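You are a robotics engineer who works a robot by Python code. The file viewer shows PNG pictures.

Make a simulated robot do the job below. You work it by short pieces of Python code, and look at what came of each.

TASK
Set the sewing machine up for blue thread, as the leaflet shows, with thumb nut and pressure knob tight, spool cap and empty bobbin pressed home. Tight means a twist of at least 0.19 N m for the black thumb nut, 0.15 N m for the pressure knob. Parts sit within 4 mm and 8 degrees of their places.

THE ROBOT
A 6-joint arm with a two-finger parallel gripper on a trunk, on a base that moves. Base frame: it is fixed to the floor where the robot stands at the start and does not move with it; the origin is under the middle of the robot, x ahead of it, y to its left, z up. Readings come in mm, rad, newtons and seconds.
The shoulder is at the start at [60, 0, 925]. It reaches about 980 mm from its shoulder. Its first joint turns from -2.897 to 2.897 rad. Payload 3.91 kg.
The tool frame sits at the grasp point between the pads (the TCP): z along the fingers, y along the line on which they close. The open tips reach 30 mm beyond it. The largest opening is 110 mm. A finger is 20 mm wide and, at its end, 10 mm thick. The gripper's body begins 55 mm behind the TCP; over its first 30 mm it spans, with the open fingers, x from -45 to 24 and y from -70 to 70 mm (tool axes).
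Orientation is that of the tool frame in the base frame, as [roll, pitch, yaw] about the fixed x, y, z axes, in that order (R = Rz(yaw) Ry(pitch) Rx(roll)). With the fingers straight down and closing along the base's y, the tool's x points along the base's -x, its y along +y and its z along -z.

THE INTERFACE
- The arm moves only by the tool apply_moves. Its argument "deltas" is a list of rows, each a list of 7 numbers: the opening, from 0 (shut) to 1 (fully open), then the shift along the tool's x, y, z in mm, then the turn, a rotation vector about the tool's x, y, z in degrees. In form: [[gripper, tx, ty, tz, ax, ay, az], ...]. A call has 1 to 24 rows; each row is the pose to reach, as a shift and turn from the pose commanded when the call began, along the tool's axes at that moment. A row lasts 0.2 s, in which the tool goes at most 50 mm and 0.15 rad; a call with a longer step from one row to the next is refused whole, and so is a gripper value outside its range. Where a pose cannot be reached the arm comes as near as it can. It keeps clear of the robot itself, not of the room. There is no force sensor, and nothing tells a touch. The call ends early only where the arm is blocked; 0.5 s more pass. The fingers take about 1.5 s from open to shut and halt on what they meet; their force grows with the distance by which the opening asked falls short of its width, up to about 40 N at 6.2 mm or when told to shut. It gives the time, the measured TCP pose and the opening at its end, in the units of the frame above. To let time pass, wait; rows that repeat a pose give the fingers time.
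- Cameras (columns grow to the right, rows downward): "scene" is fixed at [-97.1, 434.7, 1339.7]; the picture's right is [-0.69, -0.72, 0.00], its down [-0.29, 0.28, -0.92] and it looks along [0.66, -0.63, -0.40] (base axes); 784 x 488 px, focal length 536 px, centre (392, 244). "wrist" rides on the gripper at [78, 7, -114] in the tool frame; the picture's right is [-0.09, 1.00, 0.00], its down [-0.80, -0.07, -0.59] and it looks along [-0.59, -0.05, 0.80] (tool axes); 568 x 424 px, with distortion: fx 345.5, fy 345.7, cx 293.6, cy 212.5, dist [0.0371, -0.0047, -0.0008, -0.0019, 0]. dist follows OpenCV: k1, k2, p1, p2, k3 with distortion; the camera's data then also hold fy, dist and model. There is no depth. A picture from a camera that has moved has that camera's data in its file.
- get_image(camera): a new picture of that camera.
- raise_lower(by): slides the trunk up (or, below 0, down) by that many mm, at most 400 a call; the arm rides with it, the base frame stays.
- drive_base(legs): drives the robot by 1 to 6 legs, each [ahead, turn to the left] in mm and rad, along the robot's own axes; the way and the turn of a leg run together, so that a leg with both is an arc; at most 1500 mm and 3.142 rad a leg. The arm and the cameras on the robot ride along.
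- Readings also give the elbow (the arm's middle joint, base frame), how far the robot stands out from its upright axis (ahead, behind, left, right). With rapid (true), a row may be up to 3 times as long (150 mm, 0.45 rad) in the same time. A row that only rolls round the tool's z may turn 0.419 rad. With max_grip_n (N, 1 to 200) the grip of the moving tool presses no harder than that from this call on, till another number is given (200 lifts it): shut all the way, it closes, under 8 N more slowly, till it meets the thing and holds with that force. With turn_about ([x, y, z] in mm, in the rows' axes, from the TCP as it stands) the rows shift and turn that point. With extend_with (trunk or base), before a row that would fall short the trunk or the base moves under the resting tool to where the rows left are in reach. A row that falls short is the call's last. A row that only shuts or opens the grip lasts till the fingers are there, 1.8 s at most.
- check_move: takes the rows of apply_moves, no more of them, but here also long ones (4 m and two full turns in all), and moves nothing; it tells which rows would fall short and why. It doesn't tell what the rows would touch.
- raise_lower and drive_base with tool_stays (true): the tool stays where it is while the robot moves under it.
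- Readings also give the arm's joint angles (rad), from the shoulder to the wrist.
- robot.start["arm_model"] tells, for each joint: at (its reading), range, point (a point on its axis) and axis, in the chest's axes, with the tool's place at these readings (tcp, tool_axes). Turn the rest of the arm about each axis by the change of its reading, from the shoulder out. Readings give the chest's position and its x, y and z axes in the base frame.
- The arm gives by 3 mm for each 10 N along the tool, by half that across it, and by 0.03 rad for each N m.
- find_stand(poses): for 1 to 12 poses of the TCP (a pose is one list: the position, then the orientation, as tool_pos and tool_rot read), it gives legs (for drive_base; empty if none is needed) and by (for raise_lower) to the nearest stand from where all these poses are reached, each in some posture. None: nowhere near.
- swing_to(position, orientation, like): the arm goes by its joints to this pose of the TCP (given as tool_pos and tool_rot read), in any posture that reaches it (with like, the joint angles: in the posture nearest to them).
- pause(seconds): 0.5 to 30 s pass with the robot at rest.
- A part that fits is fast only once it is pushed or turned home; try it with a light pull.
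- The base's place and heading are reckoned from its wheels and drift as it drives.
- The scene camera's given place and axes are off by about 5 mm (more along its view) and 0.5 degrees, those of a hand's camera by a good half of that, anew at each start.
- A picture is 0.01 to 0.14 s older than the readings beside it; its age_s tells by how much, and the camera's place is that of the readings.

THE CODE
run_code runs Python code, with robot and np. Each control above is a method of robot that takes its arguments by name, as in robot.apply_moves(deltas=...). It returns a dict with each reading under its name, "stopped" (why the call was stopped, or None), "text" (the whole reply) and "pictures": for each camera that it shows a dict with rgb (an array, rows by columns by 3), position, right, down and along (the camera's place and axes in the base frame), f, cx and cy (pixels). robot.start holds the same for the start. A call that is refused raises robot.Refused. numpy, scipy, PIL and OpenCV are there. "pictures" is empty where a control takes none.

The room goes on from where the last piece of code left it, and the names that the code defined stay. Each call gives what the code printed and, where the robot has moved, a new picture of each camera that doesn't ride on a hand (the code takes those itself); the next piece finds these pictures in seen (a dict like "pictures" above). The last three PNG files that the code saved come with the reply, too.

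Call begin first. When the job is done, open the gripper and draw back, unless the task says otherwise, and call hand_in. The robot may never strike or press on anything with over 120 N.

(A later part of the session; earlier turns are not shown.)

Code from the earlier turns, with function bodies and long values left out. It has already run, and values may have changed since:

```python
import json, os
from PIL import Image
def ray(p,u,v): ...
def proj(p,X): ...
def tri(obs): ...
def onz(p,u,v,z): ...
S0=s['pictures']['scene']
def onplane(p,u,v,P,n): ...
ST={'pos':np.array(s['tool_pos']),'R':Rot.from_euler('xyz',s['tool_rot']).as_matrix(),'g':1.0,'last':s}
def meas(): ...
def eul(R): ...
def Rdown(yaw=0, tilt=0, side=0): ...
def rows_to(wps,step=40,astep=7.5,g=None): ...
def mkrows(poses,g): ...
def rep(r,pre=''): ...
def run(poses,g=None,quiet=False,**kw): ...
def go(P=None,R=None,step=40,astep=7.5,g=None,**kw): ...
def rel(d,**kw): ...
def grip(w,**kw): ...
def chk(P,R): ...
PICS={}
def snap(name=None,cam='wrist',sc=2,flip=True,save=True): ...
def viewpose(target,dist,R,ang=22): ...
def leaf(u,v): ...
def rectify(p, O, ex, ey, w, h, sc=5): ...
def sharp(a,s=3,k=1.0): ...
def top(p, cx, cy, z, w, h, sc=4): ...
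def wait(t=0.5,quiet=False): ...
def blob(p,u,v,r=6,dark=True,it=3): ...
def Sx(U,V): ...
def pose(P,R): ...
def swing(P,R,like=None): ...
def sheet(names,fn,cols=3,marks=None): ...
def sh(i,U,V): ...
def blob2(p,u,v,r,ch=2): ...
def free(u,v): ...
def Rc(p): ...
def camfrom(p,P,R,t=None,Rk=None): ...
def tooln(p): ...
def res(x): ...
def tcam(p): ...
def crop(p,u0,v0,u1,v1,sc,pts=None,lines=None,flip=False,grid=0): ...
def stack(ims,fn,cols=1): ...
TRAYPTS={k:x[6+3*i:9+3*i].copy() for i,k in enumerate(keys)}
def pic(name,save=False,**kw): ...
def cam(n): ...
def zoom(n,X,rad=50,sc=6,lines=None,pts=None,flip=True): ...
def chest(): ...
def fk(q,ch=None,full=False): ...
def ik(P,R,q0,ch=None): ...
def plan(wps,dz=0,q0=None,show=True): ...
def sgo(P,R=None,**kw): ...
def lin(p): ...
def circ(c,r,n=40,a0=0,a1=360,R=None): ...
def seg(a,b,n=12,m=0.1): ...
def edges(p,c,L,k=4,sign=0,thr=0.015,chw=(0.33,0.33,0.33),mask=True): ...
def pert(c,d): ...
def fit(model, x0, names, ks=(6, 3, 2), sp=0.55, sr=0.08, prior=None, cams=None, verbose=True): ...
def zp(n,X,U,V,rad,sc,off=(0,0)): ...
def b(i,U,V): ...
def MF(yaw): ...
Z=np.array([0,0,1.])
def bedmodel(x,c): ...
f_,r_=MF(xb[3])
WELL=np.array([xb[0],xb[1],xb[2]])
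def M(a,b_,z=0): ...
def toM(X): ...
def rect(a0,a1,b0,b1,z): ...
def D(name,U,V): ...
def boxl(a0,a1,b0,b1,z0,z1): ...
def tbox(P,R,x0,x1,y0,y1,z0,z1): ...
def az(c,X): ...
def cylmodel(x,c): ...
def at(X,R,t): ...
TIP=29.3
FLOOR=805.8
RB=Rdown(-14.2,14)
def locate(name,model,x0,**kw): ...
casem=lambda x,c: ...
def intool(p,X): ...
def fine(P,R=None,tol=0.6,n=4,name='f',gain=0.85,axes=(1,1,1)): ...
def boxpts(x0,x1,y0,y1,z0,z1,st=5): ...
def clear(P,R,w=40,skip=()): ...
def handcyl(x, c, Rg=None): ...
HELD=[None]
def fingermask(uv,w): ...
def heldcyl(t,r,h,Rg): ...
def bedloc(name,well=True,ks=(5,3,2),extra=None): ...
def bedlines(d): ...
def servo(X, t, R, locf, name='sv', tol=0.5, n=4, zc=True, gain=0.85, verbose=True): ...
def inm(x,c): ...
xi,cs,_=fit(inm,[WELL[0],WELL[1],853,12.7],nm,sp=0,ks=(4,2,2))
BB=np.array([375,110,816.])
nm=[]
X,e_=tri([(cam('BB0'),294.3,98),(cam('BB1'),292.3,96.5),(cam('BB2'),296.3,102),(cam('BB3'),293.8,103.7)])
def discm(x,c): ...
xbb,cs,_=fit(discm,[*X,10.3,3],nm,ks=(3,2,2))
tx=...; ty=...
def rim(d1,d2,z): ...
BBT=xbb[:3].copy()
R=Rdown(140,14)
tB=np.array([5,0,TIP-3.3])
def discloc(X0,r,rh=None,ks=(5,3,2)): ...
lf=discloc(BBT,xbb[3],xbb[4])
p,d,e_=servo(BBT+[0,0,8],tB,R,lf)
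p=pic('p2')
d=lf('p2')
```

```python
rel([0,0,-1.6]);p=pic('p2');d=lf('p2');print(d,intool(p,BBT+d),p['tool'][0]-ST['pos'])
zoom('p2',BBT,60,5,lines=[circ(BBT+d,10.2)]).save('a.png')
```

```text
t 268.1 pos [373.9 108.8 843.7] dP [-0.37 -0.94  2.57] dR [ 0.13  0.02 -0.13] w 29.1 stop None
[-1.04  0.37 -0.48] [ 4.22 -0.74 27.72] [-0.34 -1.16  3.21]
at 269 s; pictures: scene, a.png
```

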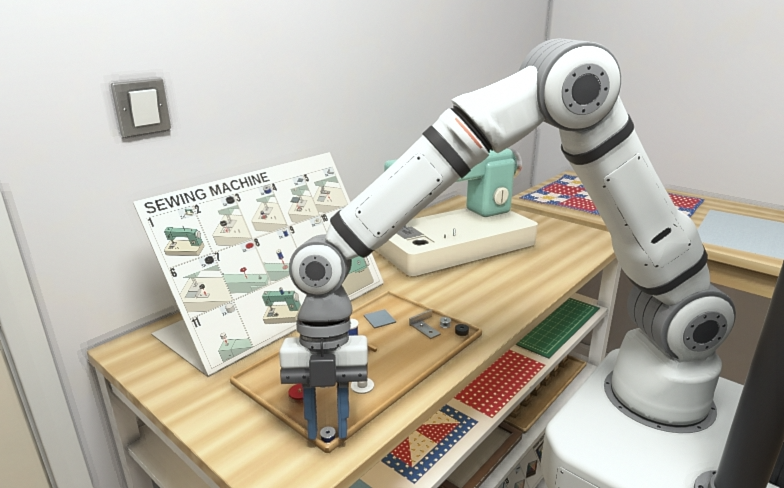

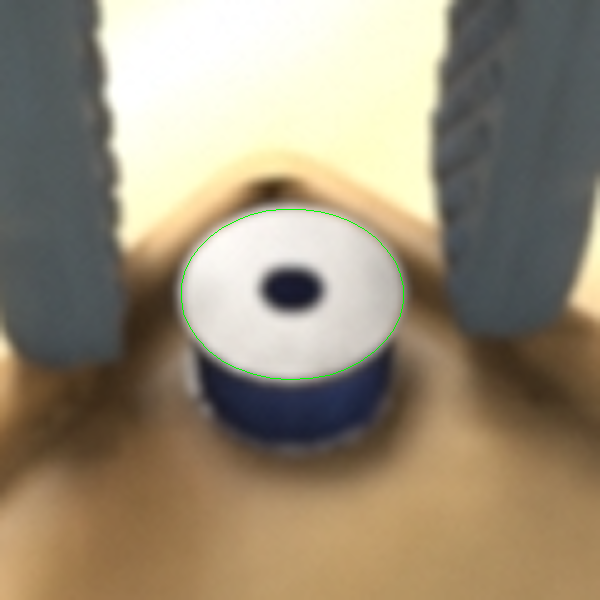

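```python
rel([0,0,2.6]);grip(0,max_grip_n=10);p=pic('p3');d=lf('p3');print(intool(p,BBT+d))
dirin=(tx-ty)/np.sqrt(2)
rel([0,0,2.0]);rel(dirin*12,step=6);p=pic('p4')
stack([zoom(n,BBT,60,5) for n in('p3','p4')],'a.png',2)
```

```text
t 269.0 pos [373.9 108.8 843.7] dP [-0.37 -0.94 -0.03] dR [ 0.04  0.09 -0.1 ] w 29.1 stop None
 t 270.2 pos [373.9 109.1 843.6] dP [-0.37 -0.64 -0.13] dR [-0.2  -0.01 -0.01] w 19.1 stop None
[ 3.55 -0.12 27.67]
 t 271.2 pos [373.9 109.  844.2] dP [-0.37 -0.74 -1.53] dR [-0.12  0.08 -0.01] w 19.1 stop None
 t 272.0 pos [382.7 102.1 844.9] dP [-0.75  0.09 -0.83] dR [-0.04  0.01 -0.04] w 19.1 stop None
at 272 s; pictures: scene, a.png
```

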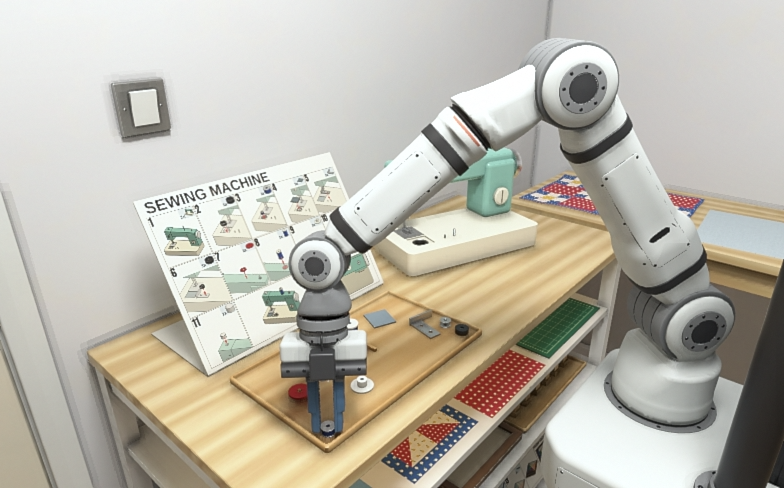

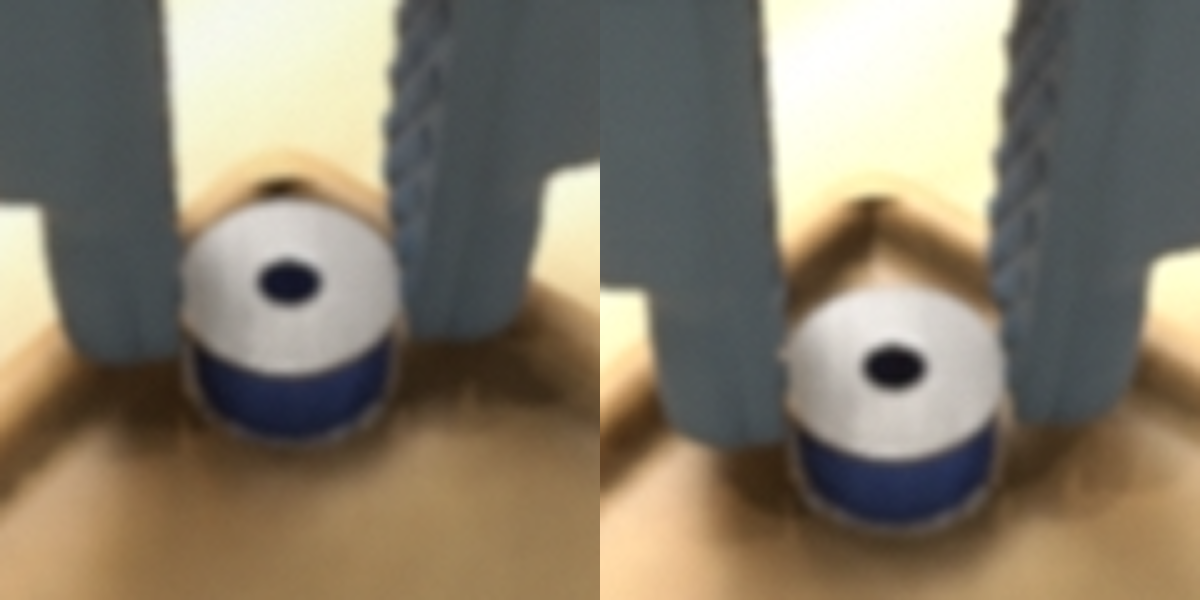

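```python
rel(dirin*35,step=10);p=pic('f');print(p['tool'][0])
rel([0,0,843.9-p['tool'][0][2]-0.3]);grip(28);p=pic('p3')
X0=p['tool'][0]+p['tool'][1]@np.array([3.6,0,27.7]);X0[2]=816.6
lf=discloc(X0,10.2,2.95);d=lf('p3');print(d,intool(p,X0+d))
X0=X0+d*[1,1,0];lf=discloc(X0,10.2,2.95)
tB=np.array([4.5,0,TIP-4.5])
p,d,e_=servo(X0,tB,ST['R'],lf,tol=0.6);print(d)
grip(0,max_grip_n=12);p=pic('p4');d=lf('p4');tB=intool(p,X0+d);print(d,tB);RG=p['tool'][1].copy()
rel([0,0,15],step=8);p=pic('p5')
stack([zoom(n,X0,60,5,lines=[circ(tB,10.2,R=RG.T)@PICS[n]['tool'][1].T+PICS[n]['tool'][0]]) for n in('p4','p5')],'a.png',2)
```

```text
t 273.6 pos [410.5  78.2 845.2] dP [ 0.28 -1.26 -0.53] dR [-0.04  0.01 -0.04] w 19.1 stop None
[410.53  78.5  845.36]
 t 274.6 pos [411.6  79.2 844.6] dP [ 1.38 -0.26  0.62] dR [-0.04  0.01 -0.04] w 19.1 stop None
 t 275.2 pos [411.6  79.2 844.3] dP [ 1.38 -0.26  0.32] dR [-0.04  0.01 -0.04] w 28.3 stop None
[-0.8   0.93 -0.85] [ 2.77 -0.2  29.38]
  err [-1.75  1.81 -3.66]
  err [ 0.1  -1.44  0.77]
  err [ 0.04 -0.07  0.04]
[-0.06 -0.78 -0.21]
 t 279.4 pos [408.   78.6 841.1] dP [-0.81 -1.18 -0.42] dR [-0.12  0.08 -0.01] w 19.2 stop None
[-0.22 -1.36  0.31] [ 4.67 -0.06 23.81]
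 t 280.7 pos [408.6  79.  855.3] dP [-0.21 -0.78 -1.22] dR [-0.2  -0.01 -0.01] w 19.2 stop None
at 281 s; pictures: scene, a.png
```

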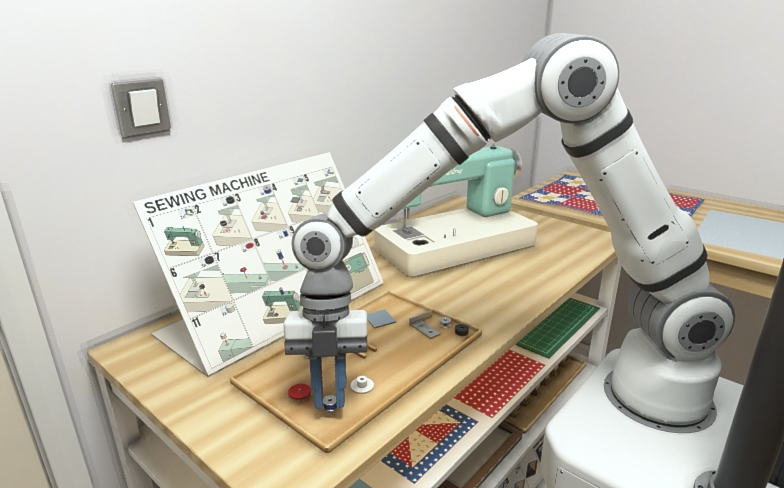

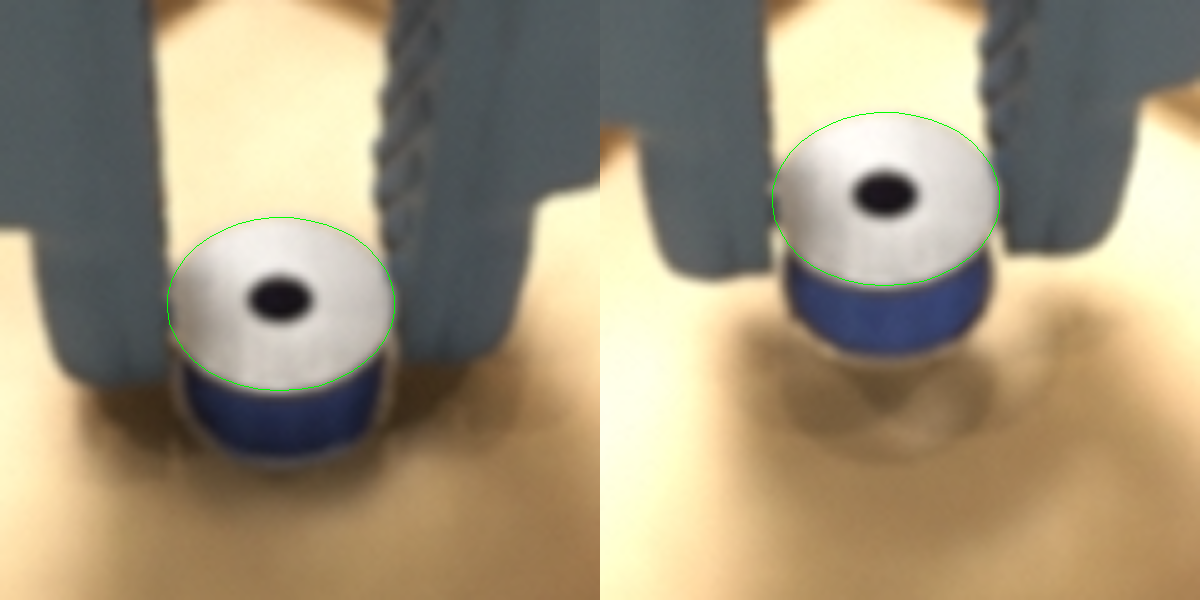

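```python
tB=np.array([4.45,-0.05,24.2])
rel([0,0,85]);sgo([470,-150,950],Rdown(40,14));sgo(at(M(-70,0,70),RB,tB),RB)
HELD[0]=heldcyl(tB,10.5,11,RB)
BORE=xi[:3].copy()
def bore(dz): return np.r_[BORE[:2],WELL[2]+dz]
sgo(at(bore(30)-f_*10,RB,tB),step=20);sgo(at(bore(15),RB,tB),step=10)
p,d,e_=servo(bore(15),tB,RB,bedloc)
P,R=p['tool']
zoom('sv',WELL+[0,0,5],70,5,lines=bedlines(d)+[circ(BORE+d,12.6),circ(P+R@tB,10.2)]).save('a.png')
```

```text
t 282.3 pos [409.7  79.1 941.2] dP [ 0.89 -0.68 -0.32] dR [-0.11 -0.08 -0.04] w 19.2 stop None
 t 285.5 pos [ 470.7 -149.7  950.8] dP [0.7 0.3 0.8] dR [ 0.32 -0.08  0.19] w 19.2 stop None
 t 287.5 pos [ 612.9 -363.3  954.1] dP [ 1.56 -0.16  0.97] dR [ 0.    0.14 -0.22] w 19.2 stop None
 t 288.7 pos [ 667.9 -378.   913.5] dP [-1.67 -0.72  0.37] dR [-0.03  0.03 -0.11] w 19.2 stop None
 t 289.6 pos [ 679.7 -379.9  898.3] dP [ 0.44 -0.16  0.17] dR [ 0.01 -0.1  -0.04] w 19.2 stop None
fit [-0.65  0.59  0.54] sd [0.21 0.1  0.33] n 26 med 0.13 rms 0.15
  err [-1.15  1.3   0.57]
fit [-1.4   0.01 -0.24] sd [0.22 0.11 0.35] n 24 med 0.11 rms 0.16
  err [ 0.24 -0.13 -0.22]
at 291 s; pictures: scene, a.png
```

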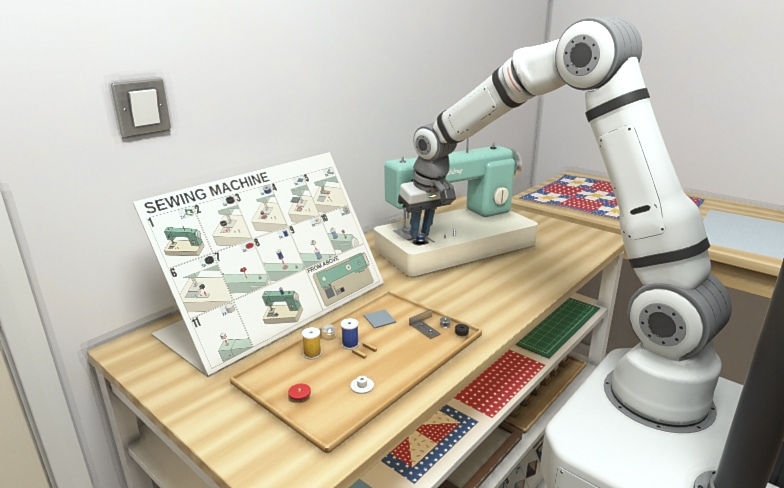

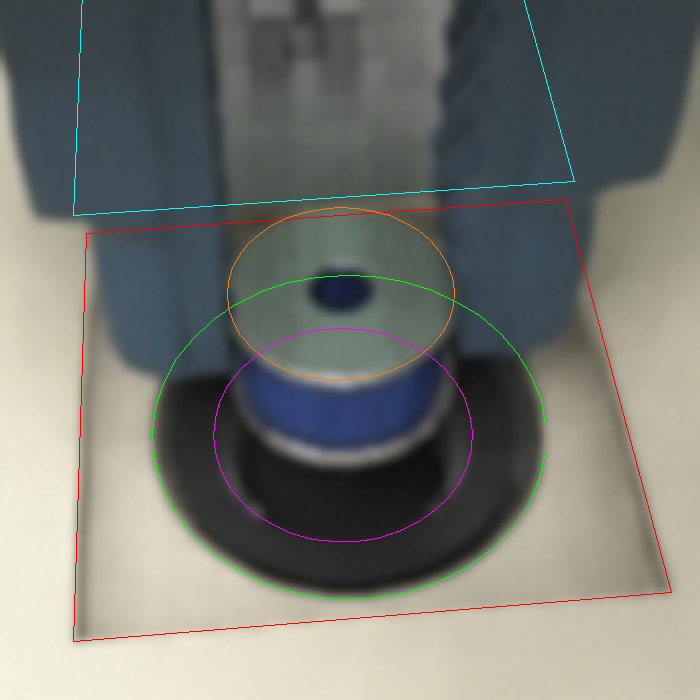

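```python
rel([0,0,-7],step=4);p=pic('w2');d=bedloc('w2',ks=(3,2));e_=bore(8)+d-(p['tool'][0]+p['tool'][1]@tB);print(e_)
rel(np.r_[e_[:2]*0.6,-5.5+e_[2]*0.5],step=3);p=pic('w3');d=bedloc('w3',ks=(3,2));print(bore(2.5)+d-(p['tool'][0]+p['tool'][1]@tB),p['tool'][0]-ST['pos'])
zoom('w3',WELL,70,5,lines=bedlines(d)+[circ(BORE+d,12.6)]).save('a.png')
```

```text
t 291.8 pos [ 678.1 -379.3  891.8] dP [-0.18 -0.66  0.19] dR [ 0.04  0.01 -0.04] w 19.2 stop None
fit [-0.19  0.52  0.85] sd [0.47 0.21 0.81] n 19 med 0.18 rms 0.18
[ 0.21 -0.29 -0.63]
 t 293.2 pos [ 679.1 -378.8  885.8] dP [0.69 0.01 0.  ] dR [ 0.04  0.01 -0.04] w 19.2 stop None
fit [-0.2   0.24  0.32] sd [0.42 0.2  0.67] n 15 med 0.19 rms 0.21
[ 0.69 -0.58  0.05] [-0.03 -0.1   0.1 ]
at 294 s; pictures: scene, a.png
```

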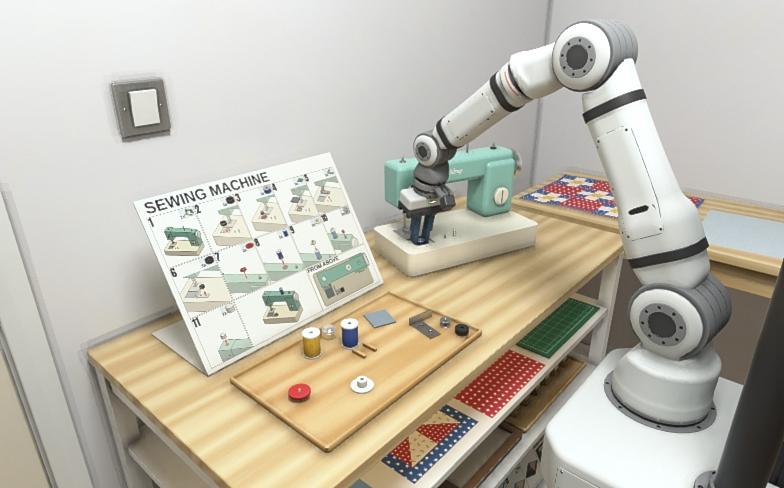

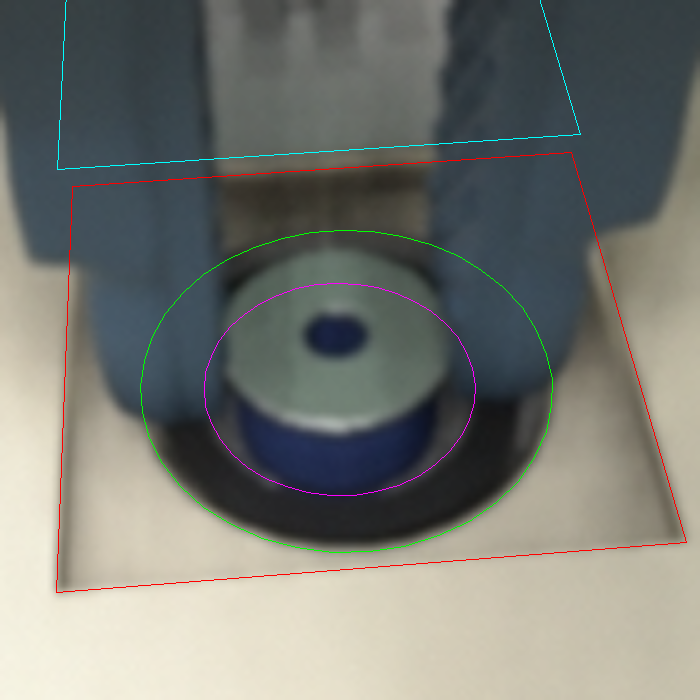

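```python
grip(24.5);HELD[0]=None;p=pic('w4')
rel([0,0,14],step=7);sgo(ST['pos']-f_*25+Z*22,step=15);grip(70);p=pic('w5');d=bedloc('w5')
lf=discloc(bore(-6)+d,10.2,2.95);m=lambda x,c:[(circ(x,10.2,40),{}),(circ(x,2.95,20),{'k':3})]
xx,_,_=fit(m,bore(-6)+d,['w5'],sp=0,ks=(5,3,2),prior=[3,3,3]);print(toM(xx-d))
stack([zoom(n,WELL,70,5) for n in('w4','w5')],'a.png',2)
```

```text
t 294.2 pos [ 679.3 -378.8  885.6] dP [ 0.89  0.01 -0.2 ] dR [ 0.04  0.01 -0.04] w 24.1 stop None
 t 295.4 pos [ 679.2 -378.8  900.4] dP [0.79 0.01 0.6 ] dR [ 0.02 -0.04 -0.04] w 24.1 stop None
 t 296.6 pos [ 654.3 -372.8  922.5] dP [ 0.13 -0.13  0.7 ] dR [ 0.01 -0.1  -0.04] w 24.1 stop None
 t 297.6 pos [ 654.6 -372.7  922.8] dP [ 0.43 -0.03  1.  ] dR [ 0.01 -0.1  -0.04] w 70.2 stop None
fit [-0.26  0.31  1.09] sd [0.24 0.09 0.29] n 68 med 0.1 rms 0.28
fit [ 678.88 -379.05  854.27] sd [0.62 0.21 0.82] n 60 med 0.13 rms 0.22
[-1.83 -1.   -5.38]
at 298 s; pictures: scene, a.png
```

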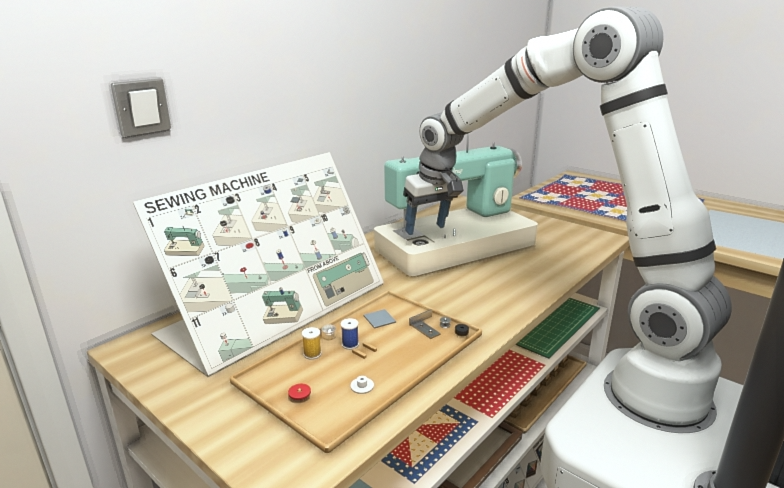

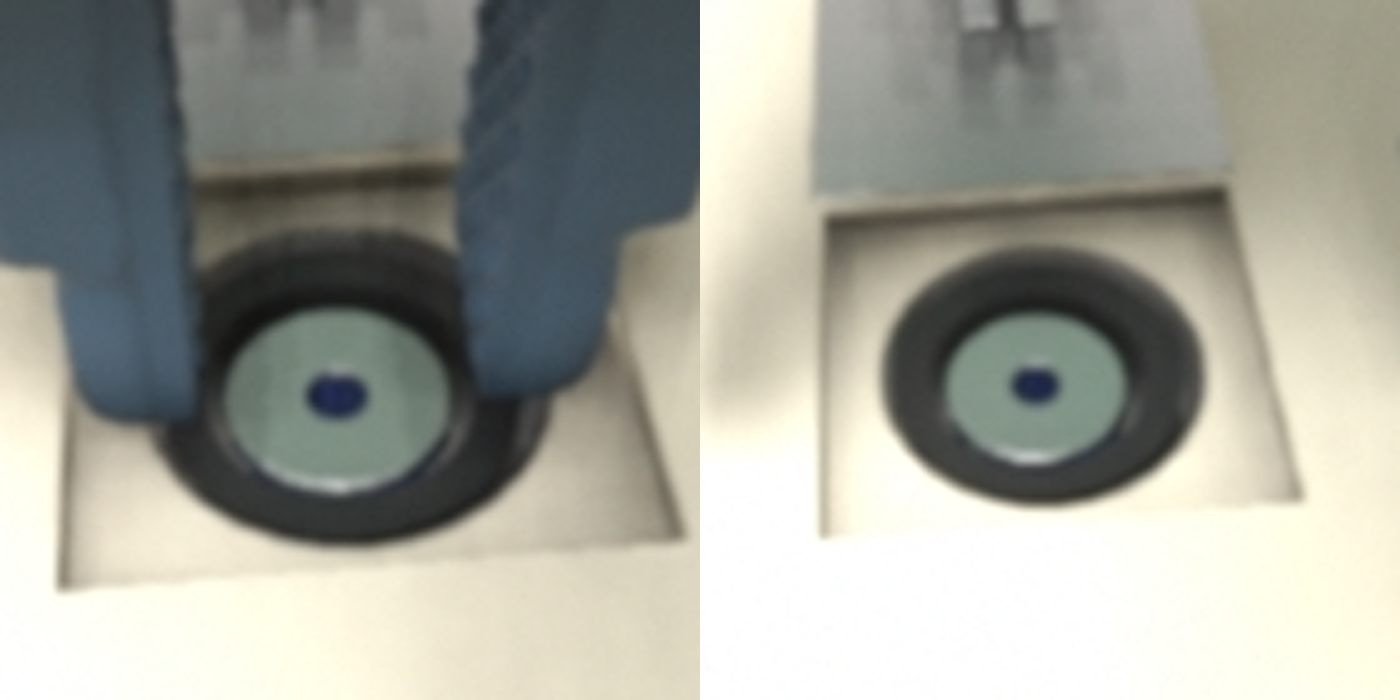

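```python
sgo(ST['pos']-f_*50+Z*30);grip(110)
c4=[tri([sh(8,688,573),sh(9,1283,588),sh(15,1321,1175)])[0],tri([sh(8,735,626),sh(9,1327,628),sh(15,1361,1183)])[0],tri([sh(8,690,663),sh(9,1285,656),sh(15,1353,1222)])[0],tri([sh(8,640,610),sh(9,1240,618),sh(15,1315,1212)])[0]]
print(np.array(c4));PC=np.mean(c4,0)
nm=[]
for i,(yw,tl,d_) in enumerate([(-10,5,225),(-55,18,225),(35,18,225),(80,15,235),(-10,30,220)]):
    R=Rdown(yw,tl);P=viewpose(PC,d_,R,ang=17)
    if i==0:sgo([P[0],P[1],960],R)
    print(P);sgo(P,R,quiet=True);n='PL%d'%i;pic(n);nm.append(n)
def platemodel(x,c):
    cx,cy,zt,yaw,ha,hb,th=x;f,r=MF(yaw);O=np.array([cx,cy,zt]);out=[]
    for n_,t_,h,l in((f,r,ha,hb),(-f,r,ha,hb),(r,f,hb,ha),(-r,f,hb,ha)):
        a=O+n_*h-t_*l;b_=O+n_*h+t_*l
        facing=(c['position']-(O+n_*h))@n_>0
        out.append((seg(a,b_,14)-(Z*th if facing else 0),{}))
    return out
xp,cs,_=fit(platemodel,[PC[0],PC[1],808.5,-12,22,24,2.5],nm,ks=(6,3,2),prior=[9,9,3,20,5,5,2])
def prect(x,dz=0):
    f,r=MF(x[3]);O=np.array(x[:3])+Z*dz;return np.array([O+f*a*x[4]+r*b_*x[5] for a,b_ in((1,1),(1,-1),(-1,-1),(-1,1),(1,1))])
stack([zoom(c,PC,60,4,lines=[prect(xp),prect(xp,-xp[6])]) for c in cs],'a.png',3)
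```

```text
t 299.0 pos [ 603.9 -359.3  951.5] dP [-1.81  1.08 -0.3 ] dR [-0.02 -0.21 -0.04] w 70.2 stop None
 t 299.9 pos [ 604.1 -359.2  951.1] dP [-1.61  1.18 -0.7 ] dR [-0.08 -0.19 -0.05] w 109.8 stop None
[[ 520.79 -159.18  807.46]
 [ 531.04 -117.5   807.42]
 [ 585.43 -130.66  803.82]
 [ 571.32 -174.62  802.92]]
 t 301.6 pos [ 554.4 -147.7  959.8] dP [-1.   -1.38 -0.2 ] dR [-0.05 -0.09  0.05] w 109.8 stop None
[ 555.4  -146.32  907.25]
[ 540.67 -129.54  905.4 ]
[ 536.2  -156.96  905.4 ]
[ 548.68 -164.87  914.77]
[ 516.28 -139.57  895.72]
fit [ 554.92 -143.51  806.93  -16.4    24.91   23.98   -1.07] sd [0.57 0.34 0.91 0.13 0.12 0.11 0.24] n 224 med 0.12 rms 0.42
at 314 s; pictures: scene, a.png
```

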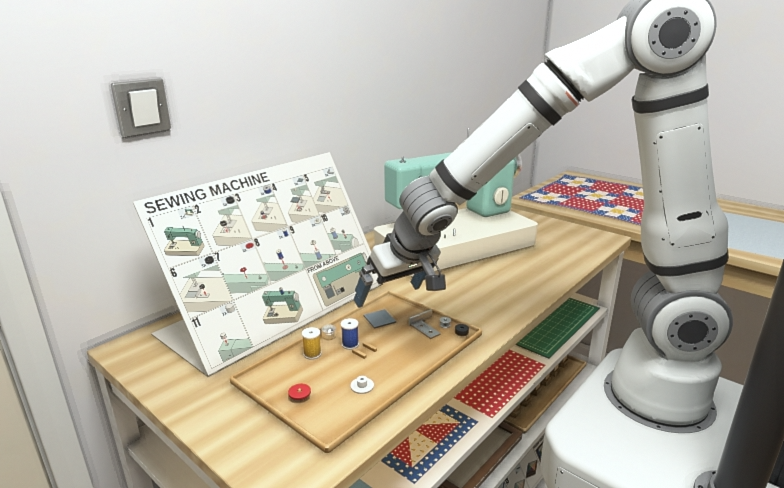

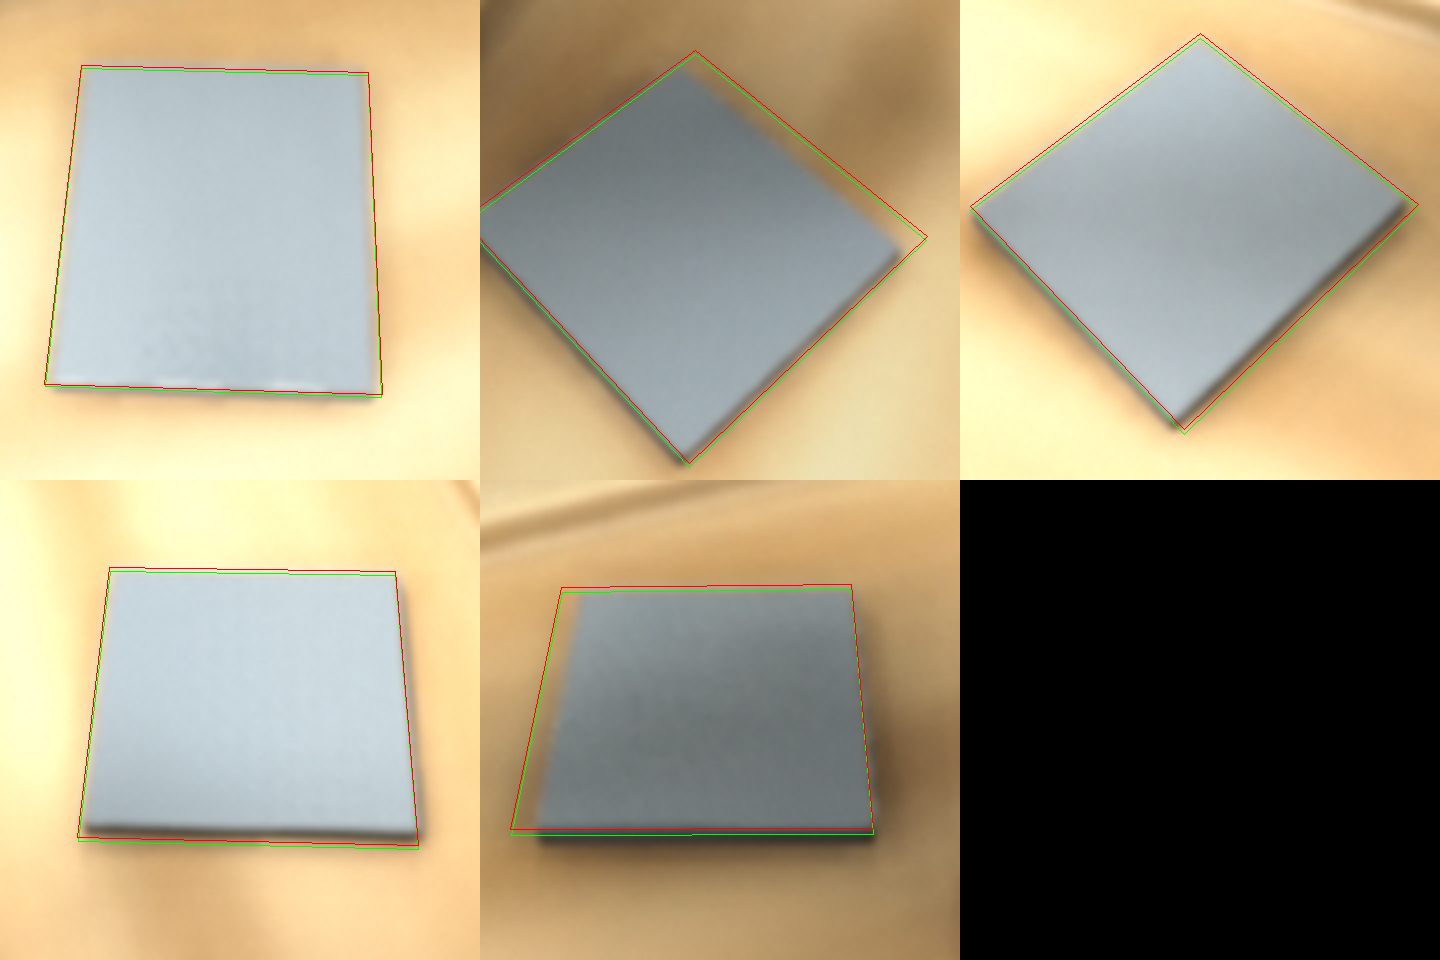

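```python
def platemodel(x,c,bottom=True):
    cx,cy,zt,yaw,ha,hb,th=x;f,r=MF(yaw);O=np.array([cx,cy,zt]);out=[]
    for n_,t_,h,l in((f,r,ha,hb),(-f,r,ha,hb),(r,f,hb,ha),(-r,f,hb,ha)):
        a=O+n_*h-t_*l;b_=O+n_*h+t_*l
        v=c['position']-(np.array(PC0)+n_*23);facing=v@n_>0.15*np.linalg.norm(v)
        out.append((seg(a,b_,14),{'chw':(0,0,1)} if facing else {'chw':(0.8,0,-1)}))
    return out
PC0=[554,-144,808.5]
xp,cs,_=fit(platemodel,[554,-144,808.5,-15.5,24,22,2.5],nm,ks=(7,3,2),prior=[9,9,1,20,5,5,0.1])
stack([zoom(c,xp[:3],60,4,lines=[prect(xp),prect(xp,-xp[6])]) for c in cs],'a.png',3)
def recm(x,c):
    a0,a1,b0,b1=x;out=[]
    out.append((seg(M(a1,b0),M(a1,b1)),{'sign':0,'k':2}))
    out.append((seg(M(a0,b0),M(a1,b0)),{'k':2}));out.append((seg(M(a0,b1),M(a1,b1)),{'k':2}))
    out.append((seg(M(a0,b0),M(a0,b1)),{'k':2,'thr':0.005}))
    return out
for ns in (['B5'],['B6'],['B8'],['B9'],['B10']):
    fit(recm,[-23.5,23.5,-25.5,25.5],ns,sp=0,ks=(2,2),cams=[PICS[n]['cam2'] for n in ns],prior=[2]*4)
```

```text
fit [ 555.09 -144.01  809.2   -16.38   24.63   22.59    2.5 ] sd [0.47 0.37 0.69 0.11 0.09 0.08 0.1 ] n 280 med 0.09 rms 0.15
fit [-23.6   22.6  -25.69  25.84] sd [0.17 0.16 0.1  0.1 ] n 47 med 0.06 rms 0.4
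fit [-23.43  23.5  -25.49  26.04] sd [0.26 2.   0.14 0.12] n 33 med 0.1 rms 0.5
fit [-23.51  22.88 -25.51  25.71] sd [0.14 0.15 0.09 0.11] n 45 med 0.07 rms 0.29
fit [-23.84  23.5  -25.73  25.74] sd [0.11 2.   0.09 0.12] n 36 med 0.04 rms 0.09
fit [-24.02  23.5  -25.93  26.07] sd [0.17 2.   0.13 0.14] n 32 med 0.05 rms 0.11
at 314 s; pictures: a.png
```

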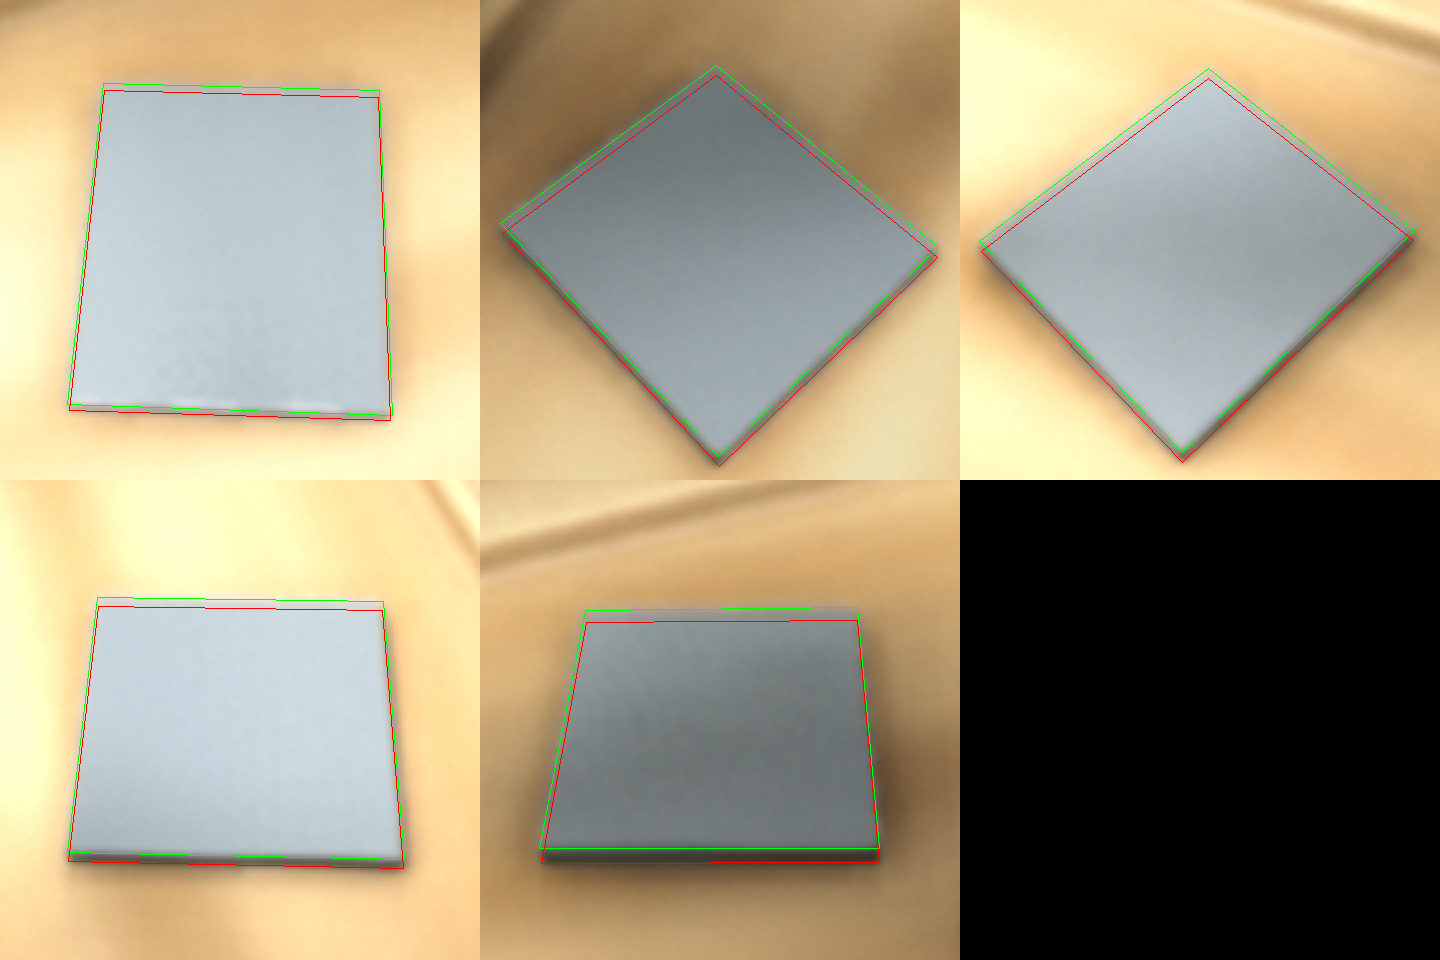

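```python
RP=Rdown(-14.23,4);tP=np.array([-12,0,TIP-2.0])
for dz in(3,15,30,45):print(dz,clear(at(M(0,0,dz),RP,tP),RP,50))
R=Rdown(xp[3]+90,4)
PT=np.array([xp[0],xp[1],808.9])
sgo([540,-160,930],R);grip(58)
sgo(at(PT+[0,0,30],R,tP),step=25)
def plateloc(name,ks=(5,3,2)):
    m=lambda x,c:platemodel([xp[0]+x[0],xp[1]+x[1],808.9+x[2],xp[3]+x[3],xp[4],xp[5],3],c)
    x_,_,_=fit(m,[0,0,0,0],[name],sp=0,ks=ks,prior=[3,3,0.5,2]);return x_
p=pic('p1');d=plateloc('p1')
Image.fromarray(p['rgb'][:260]).resize((1136,520)).rotate(180).save('a.png')
```

```text
3 (7.2, 'side', 'dial')
15 (6.8, 'side', 'lever')
30 (5.7, 'side', 'lever')
45 (4.5, 'side', 'lever')
 t 317.2 pos [ 537.8 -160.9  930.5] dP [-2.2 -0.9  0.5] dR [-0.13  0.13 -0.01] w 109.8 stop None
 t 320.9 pos [ 538.  -160.4  930.2] dP [-2.  -0.4  0.2] dR [-0.1   0.24  0.  ] w 59.0 stop None
 t 322.5 pos [ 550.4 -157.7  863. ] dP [-0.78 -0.38 -2.3 ] dR [ 0.22  0.09 -0.  ] w 62.1 stop None
fit [-0.46 -0.41  0.17  0.09] sd [0.08 0.15 0.26 0.21] n 56 med 0.14 rms 0.19
at 323 s; pictures: scene, a.png
```

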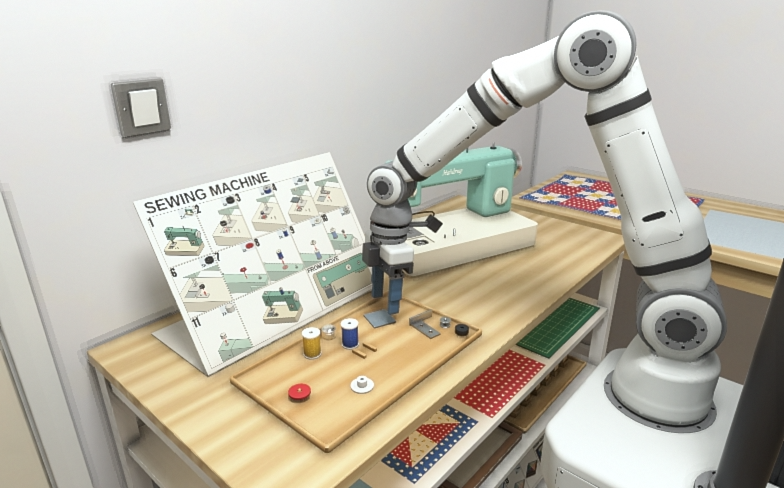

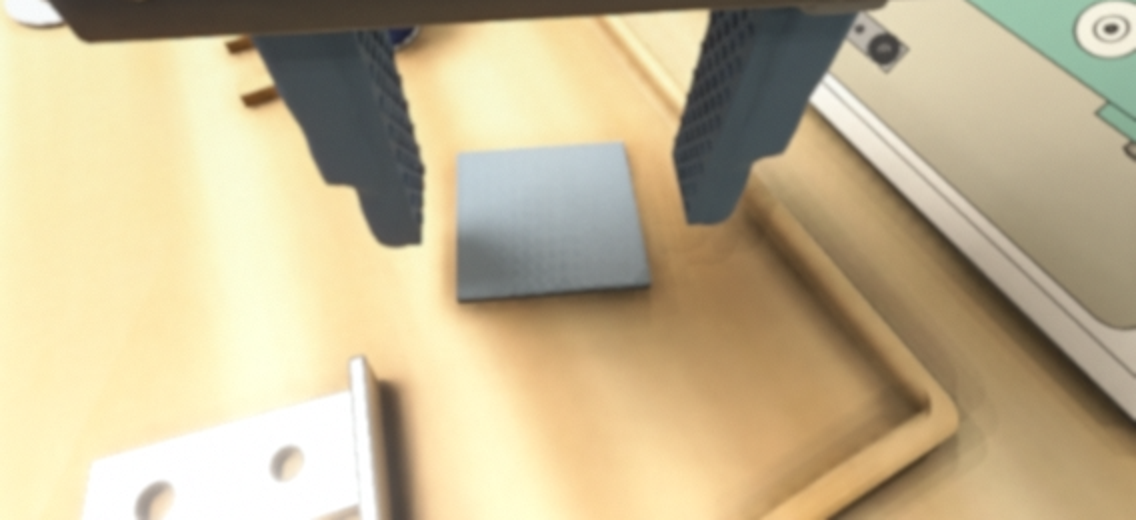

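```python
fs=sorted(os.listdir('pics'));print(len(fs),fs[:6],fs[-6:])
now=seen['scene']
stack([crop(S0,220,270,500,460,3),crop(PICS['SG2'],220,270,500,460,3),crop(now,220,270,500,460,3),crop(PICS['tch801'],0,0,568,300,1)],'a.png',2)
print(onz(*D('p1',287,463+80),809.6),onz(*D('p1',153,500+80),809.6),TRAYPTS['g1'],TRAYPTS['g2'])
```

```text
360 ['000_scene.json', '000_scene.png', '000_wrist.json', '000_wrist.png', '001_scene.json', '001_scene.png'] ['517_scene.json', '517_scene.png', '522_wrist.json', '522_wrist.png', '523_scene.json', '523_scene.png']
[ 481.27 -181.41  809.6 ] [ 455.13 -178.12  809.6 ] [ 483.13 -114.24  809.71] [ 457.1  -112.48  809.55]
at 323 s; pictures: a.png
```

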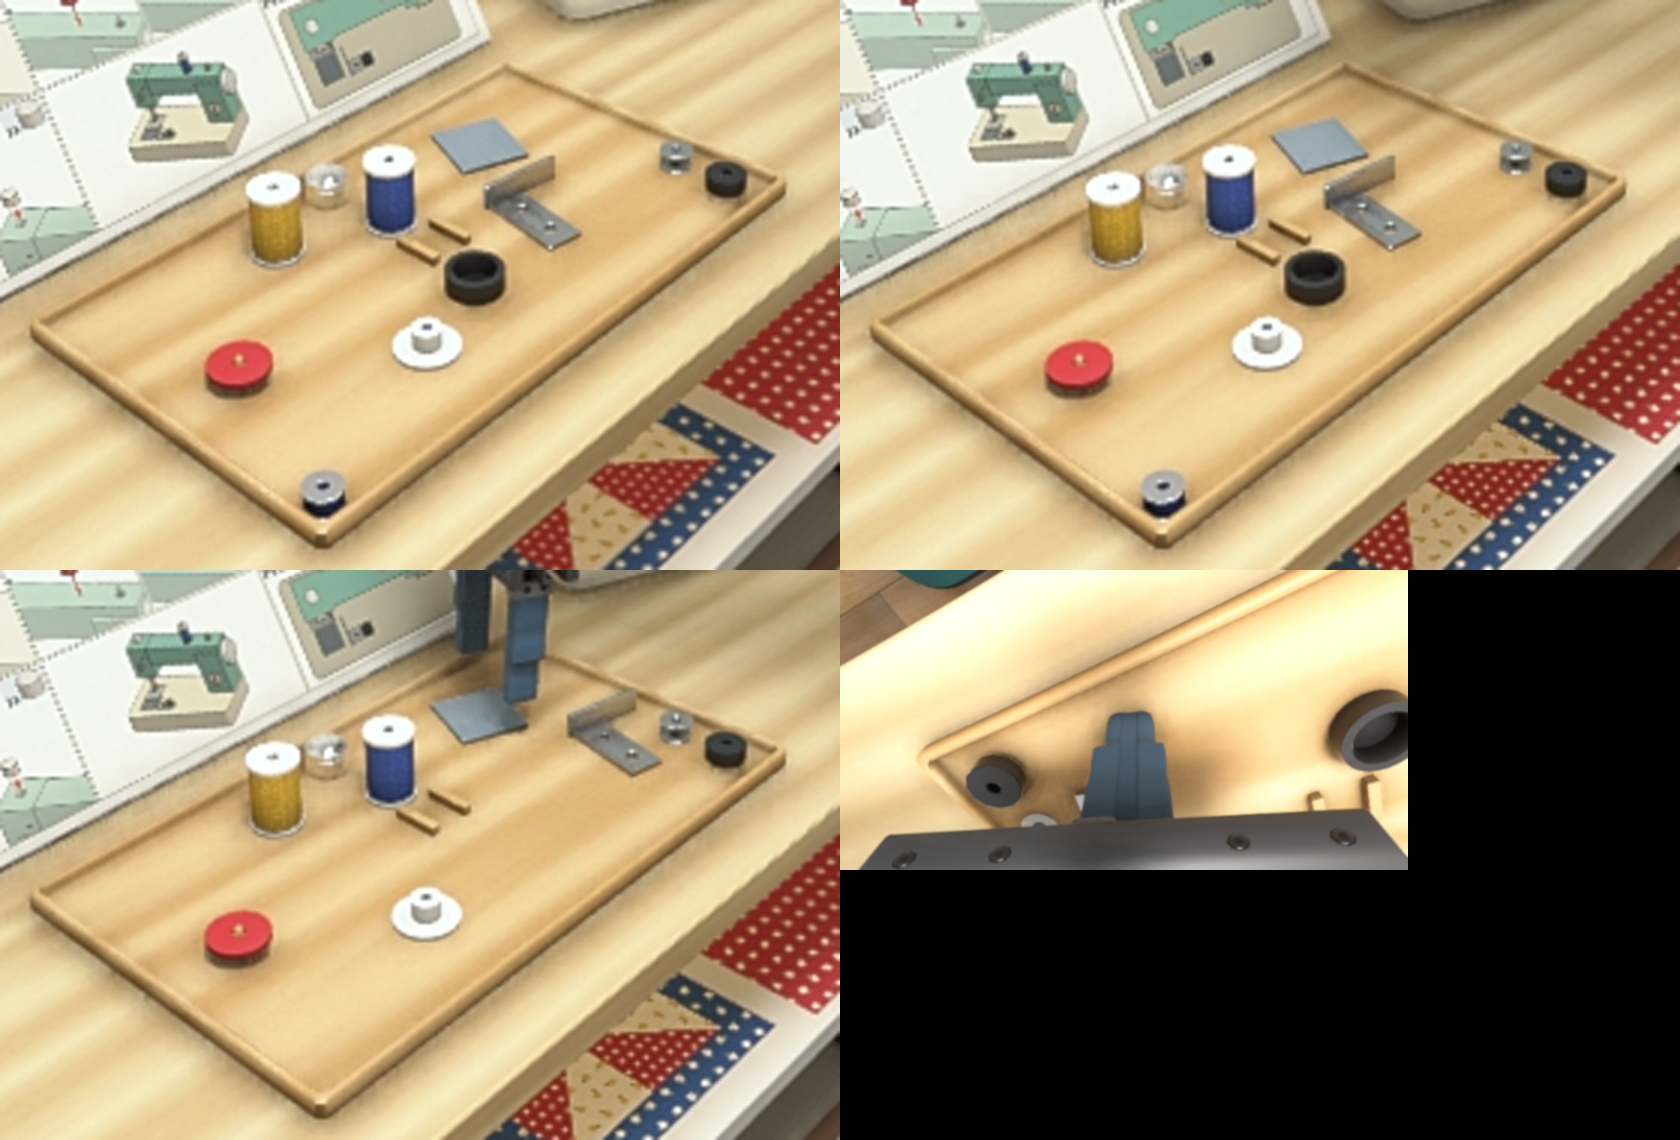

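```python
tP=np.array([-12,0,TIP-1.1])
grip(57)
sgo(at(PT+[0,0,6],R,tP)+(ST['pos']-p['tool'][0]),step=10)
lf=lambda n: plateloc(n)[:3]
p,d,e_=servo(PT+[0,0,6],tP,R,lf,tol=0.6);print(d)
def lowcorner(p): P,R_=p['tool'];return min((P+R_@[x_,y_,TIP])[2] for x_ in(-10,10) for y_ in(-p['w']/2,p['w']/2))
print(lowcorner(p),ST['pos']-p['tool'][0])
rel([0,0,-(lowcorner(p)-FLOOR-0.8)],step=3);p=pic('p2');d=plateloc('p2');print(lowcorner(p),intool(p,PT+d[:3]),ST['pos']-p['tool'][0])
zoom('p2',PT,90,4).save('a.png')
```

```text
t 323.8 pos [ 550.5 -157.6  863.5] dP [-0.68 -0.28 -1.8 ] dR [ 0.22  0.09 -0.  ] w 56.9 stop None
 t 324.9 pos [ 550.9 -157.9  845.1] dP [-0.35 -0.81  1.02] dR [ 0.22  0.09 -0.  ] w 56.9 stop None
fit [-0.4  -0.69  0.76  0.28] sd [0.08 0.16 0.25 0.2 ] n 54 med 0.12 rms 0.21
  err [ 0.1  -0.47 -1.58]
fit [ 0.44 -0.93  0.16  0.33] sd [0.08 0.15 0.23 0.2 ] n 54 med 0.12 rms 0.24
  err [ 0.02 -0.45  0.08]
[ 0.44 -0.93  0.16]
812.2198334217717 [-0.26  0.48  0.51]
 t 327.1 pos [ 550.6 -158.6  837.1] dP [-0.73 -1.12 -0.02] dR [ 0.22  0.09 -0.  ] w 56.9 stop None
fit [-0.38 -0.36  1.42  0.14] sd [0.09 0.17 0.25 0.25] n 48 med 0.1 rms 0.22
807.9074155462617 [-12.54  -0.    28.59] [ 0.67  0.88 -0.82]
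at 328 s; pictures: scene, a.png
```

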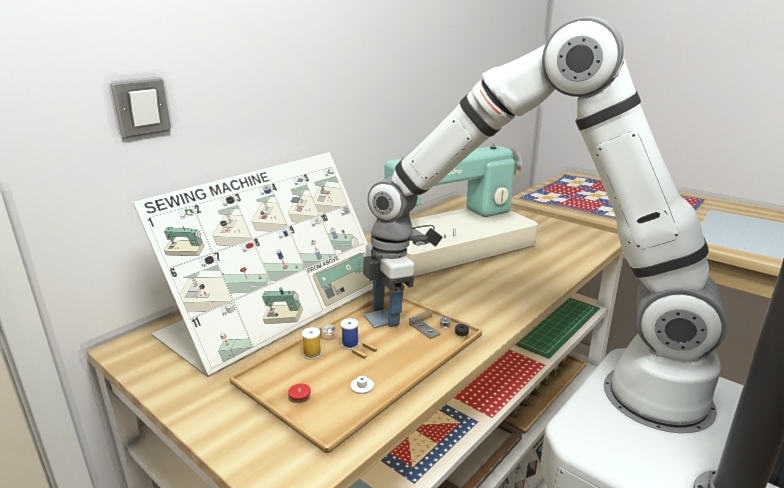

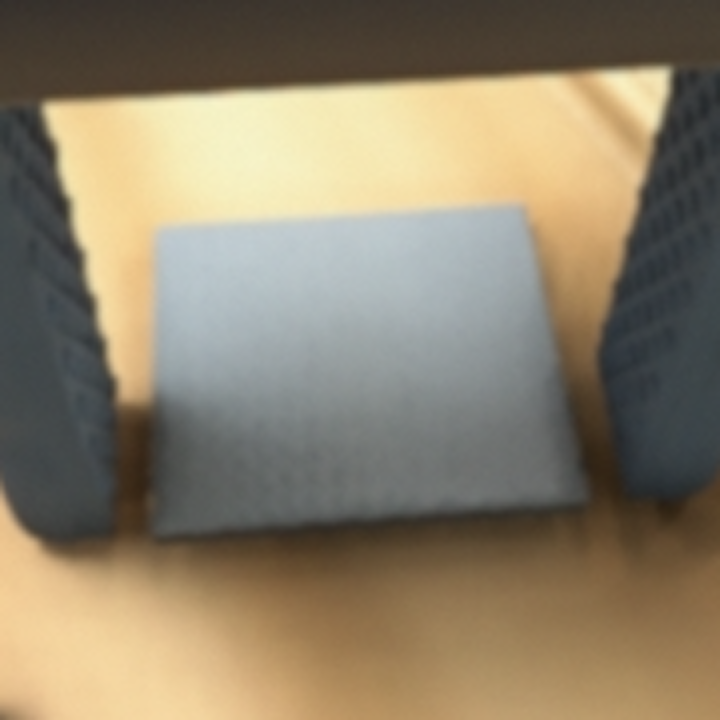

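```python
def hplate(name,x0,ks=(3,2)):
    # plate pose in the tool frame, assuming it is level for tool attitude Rl
    c=tcam(PICS[name]);Rl=Rdown(0,4)
    cw=camfrom(PICS[name],np.zeros(3),Rl)
    def m(x,c_):
        f,r=MF(x[3]);O=np.array(x[:3]);out=[]
        for n_,t_,h,l,o in((f,r,xp[5],xp[4],{'chw':(0.8,0,-1)}),(-f,r,xp[5],xp[4],{'chw':(0,0,1)}),(r,f,xp[4],xp[5],{'chw':(0.8,0,-1)}),(-r,f,xp[4],xp[5],{'chw':(0.8,0,-1)})):
            out.append((seg(O+n_*h-t_*l,O+n_*h+t_*l,20,0.05),o))
        return out
    x_,_,_=fit(m,np.r_[Rl@x0,0],[name],sp=0,cams=[cw],ks=ks,prior=[3,3,3,2],verbose=False)
    return Rl.T@x_[:3],x_[3]
t0=np.array([-12.5,0,28.6]);print(hplate('p2',t0))
for i in range(3):
    rel([0,0,-1],quiet=True);p=pic('p3');t1,yw=hplate('p3',t0);print(t1,yw,lowcorner(p),ST['pos']-p['tool'][0])
    if t0[2]-t1[2]<0.3 and i>0: break
    t0=t1
```

```text
(array([-12.46,  -0.  ,  28.49]), np.float64(0.21010845299052028))
[-12.44   0.24  27.75] 0.24638832368934982 805.3792981401132 [-0.85  1.33  0.71]
[-12.39   0.35  27.37] 0.20379165449446554 805.0907262108564 [-0.86  1.22  0.05]
[-12.6    0.29  27.89] 0.1507122724177385 805.088839309966 [-0.86  1.22 -0.95]
at 331 s; pictures: scene
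```

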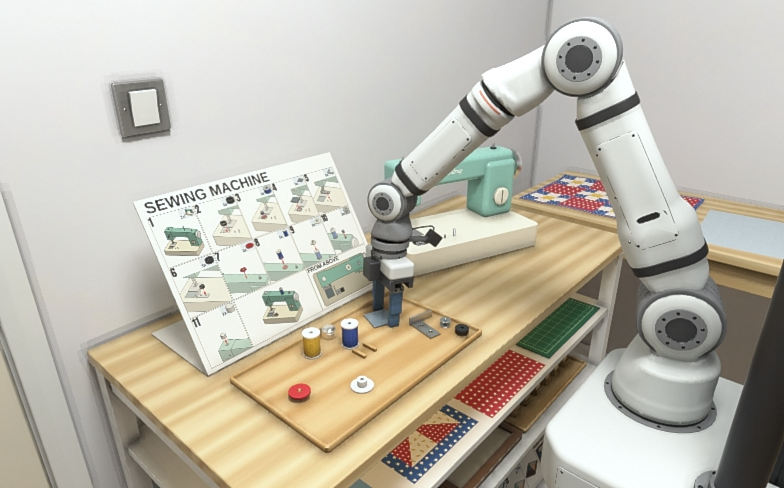

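```python
rel([0,0,2.0]);p=pic('p3');print(hplate('p3',t0))
grip(0,max_grip_n=14);p=pic('p4');tP,yw=hplate('p4',t0);print(tP,yw)
rel([0,0,10],step=5);p=pic('p5');print(hplate('p5',tP))
stack([zoom(n,PT,90,4) for n in('p4','p5')],'a.png',2)
```

```text
t 330.9 pos [ 551.6 -158.5  834.6] dP [ 0.27 -1.02 -1.52] dR [ 0.22  0.09 -0.  ] w 56.9 stop None
(array([-12.43,   0.35,  27.44]), np.float64(0.2585736598463445))
 t 332.7 pos [ 551.9 -158.5  835.2] dP [ 0.57 -1.02 -0.92] dR [ 0.22  0.09 -0.  ] w 49.2 stop None
[-12.38  -0.21  28.05] 0.506215411729777
 t 333.9 pos [ 551.4 -157.7  846.5] dP [ 0.07 -0.22  0.38] dR [ 0.22  0.09 -0.  ] w 49.2 stop None
(array([-12.23,  -0.2 ,  27.92]), np.float64(0.4317262334310454))
at 334 s; pictures: scene, a.png
```

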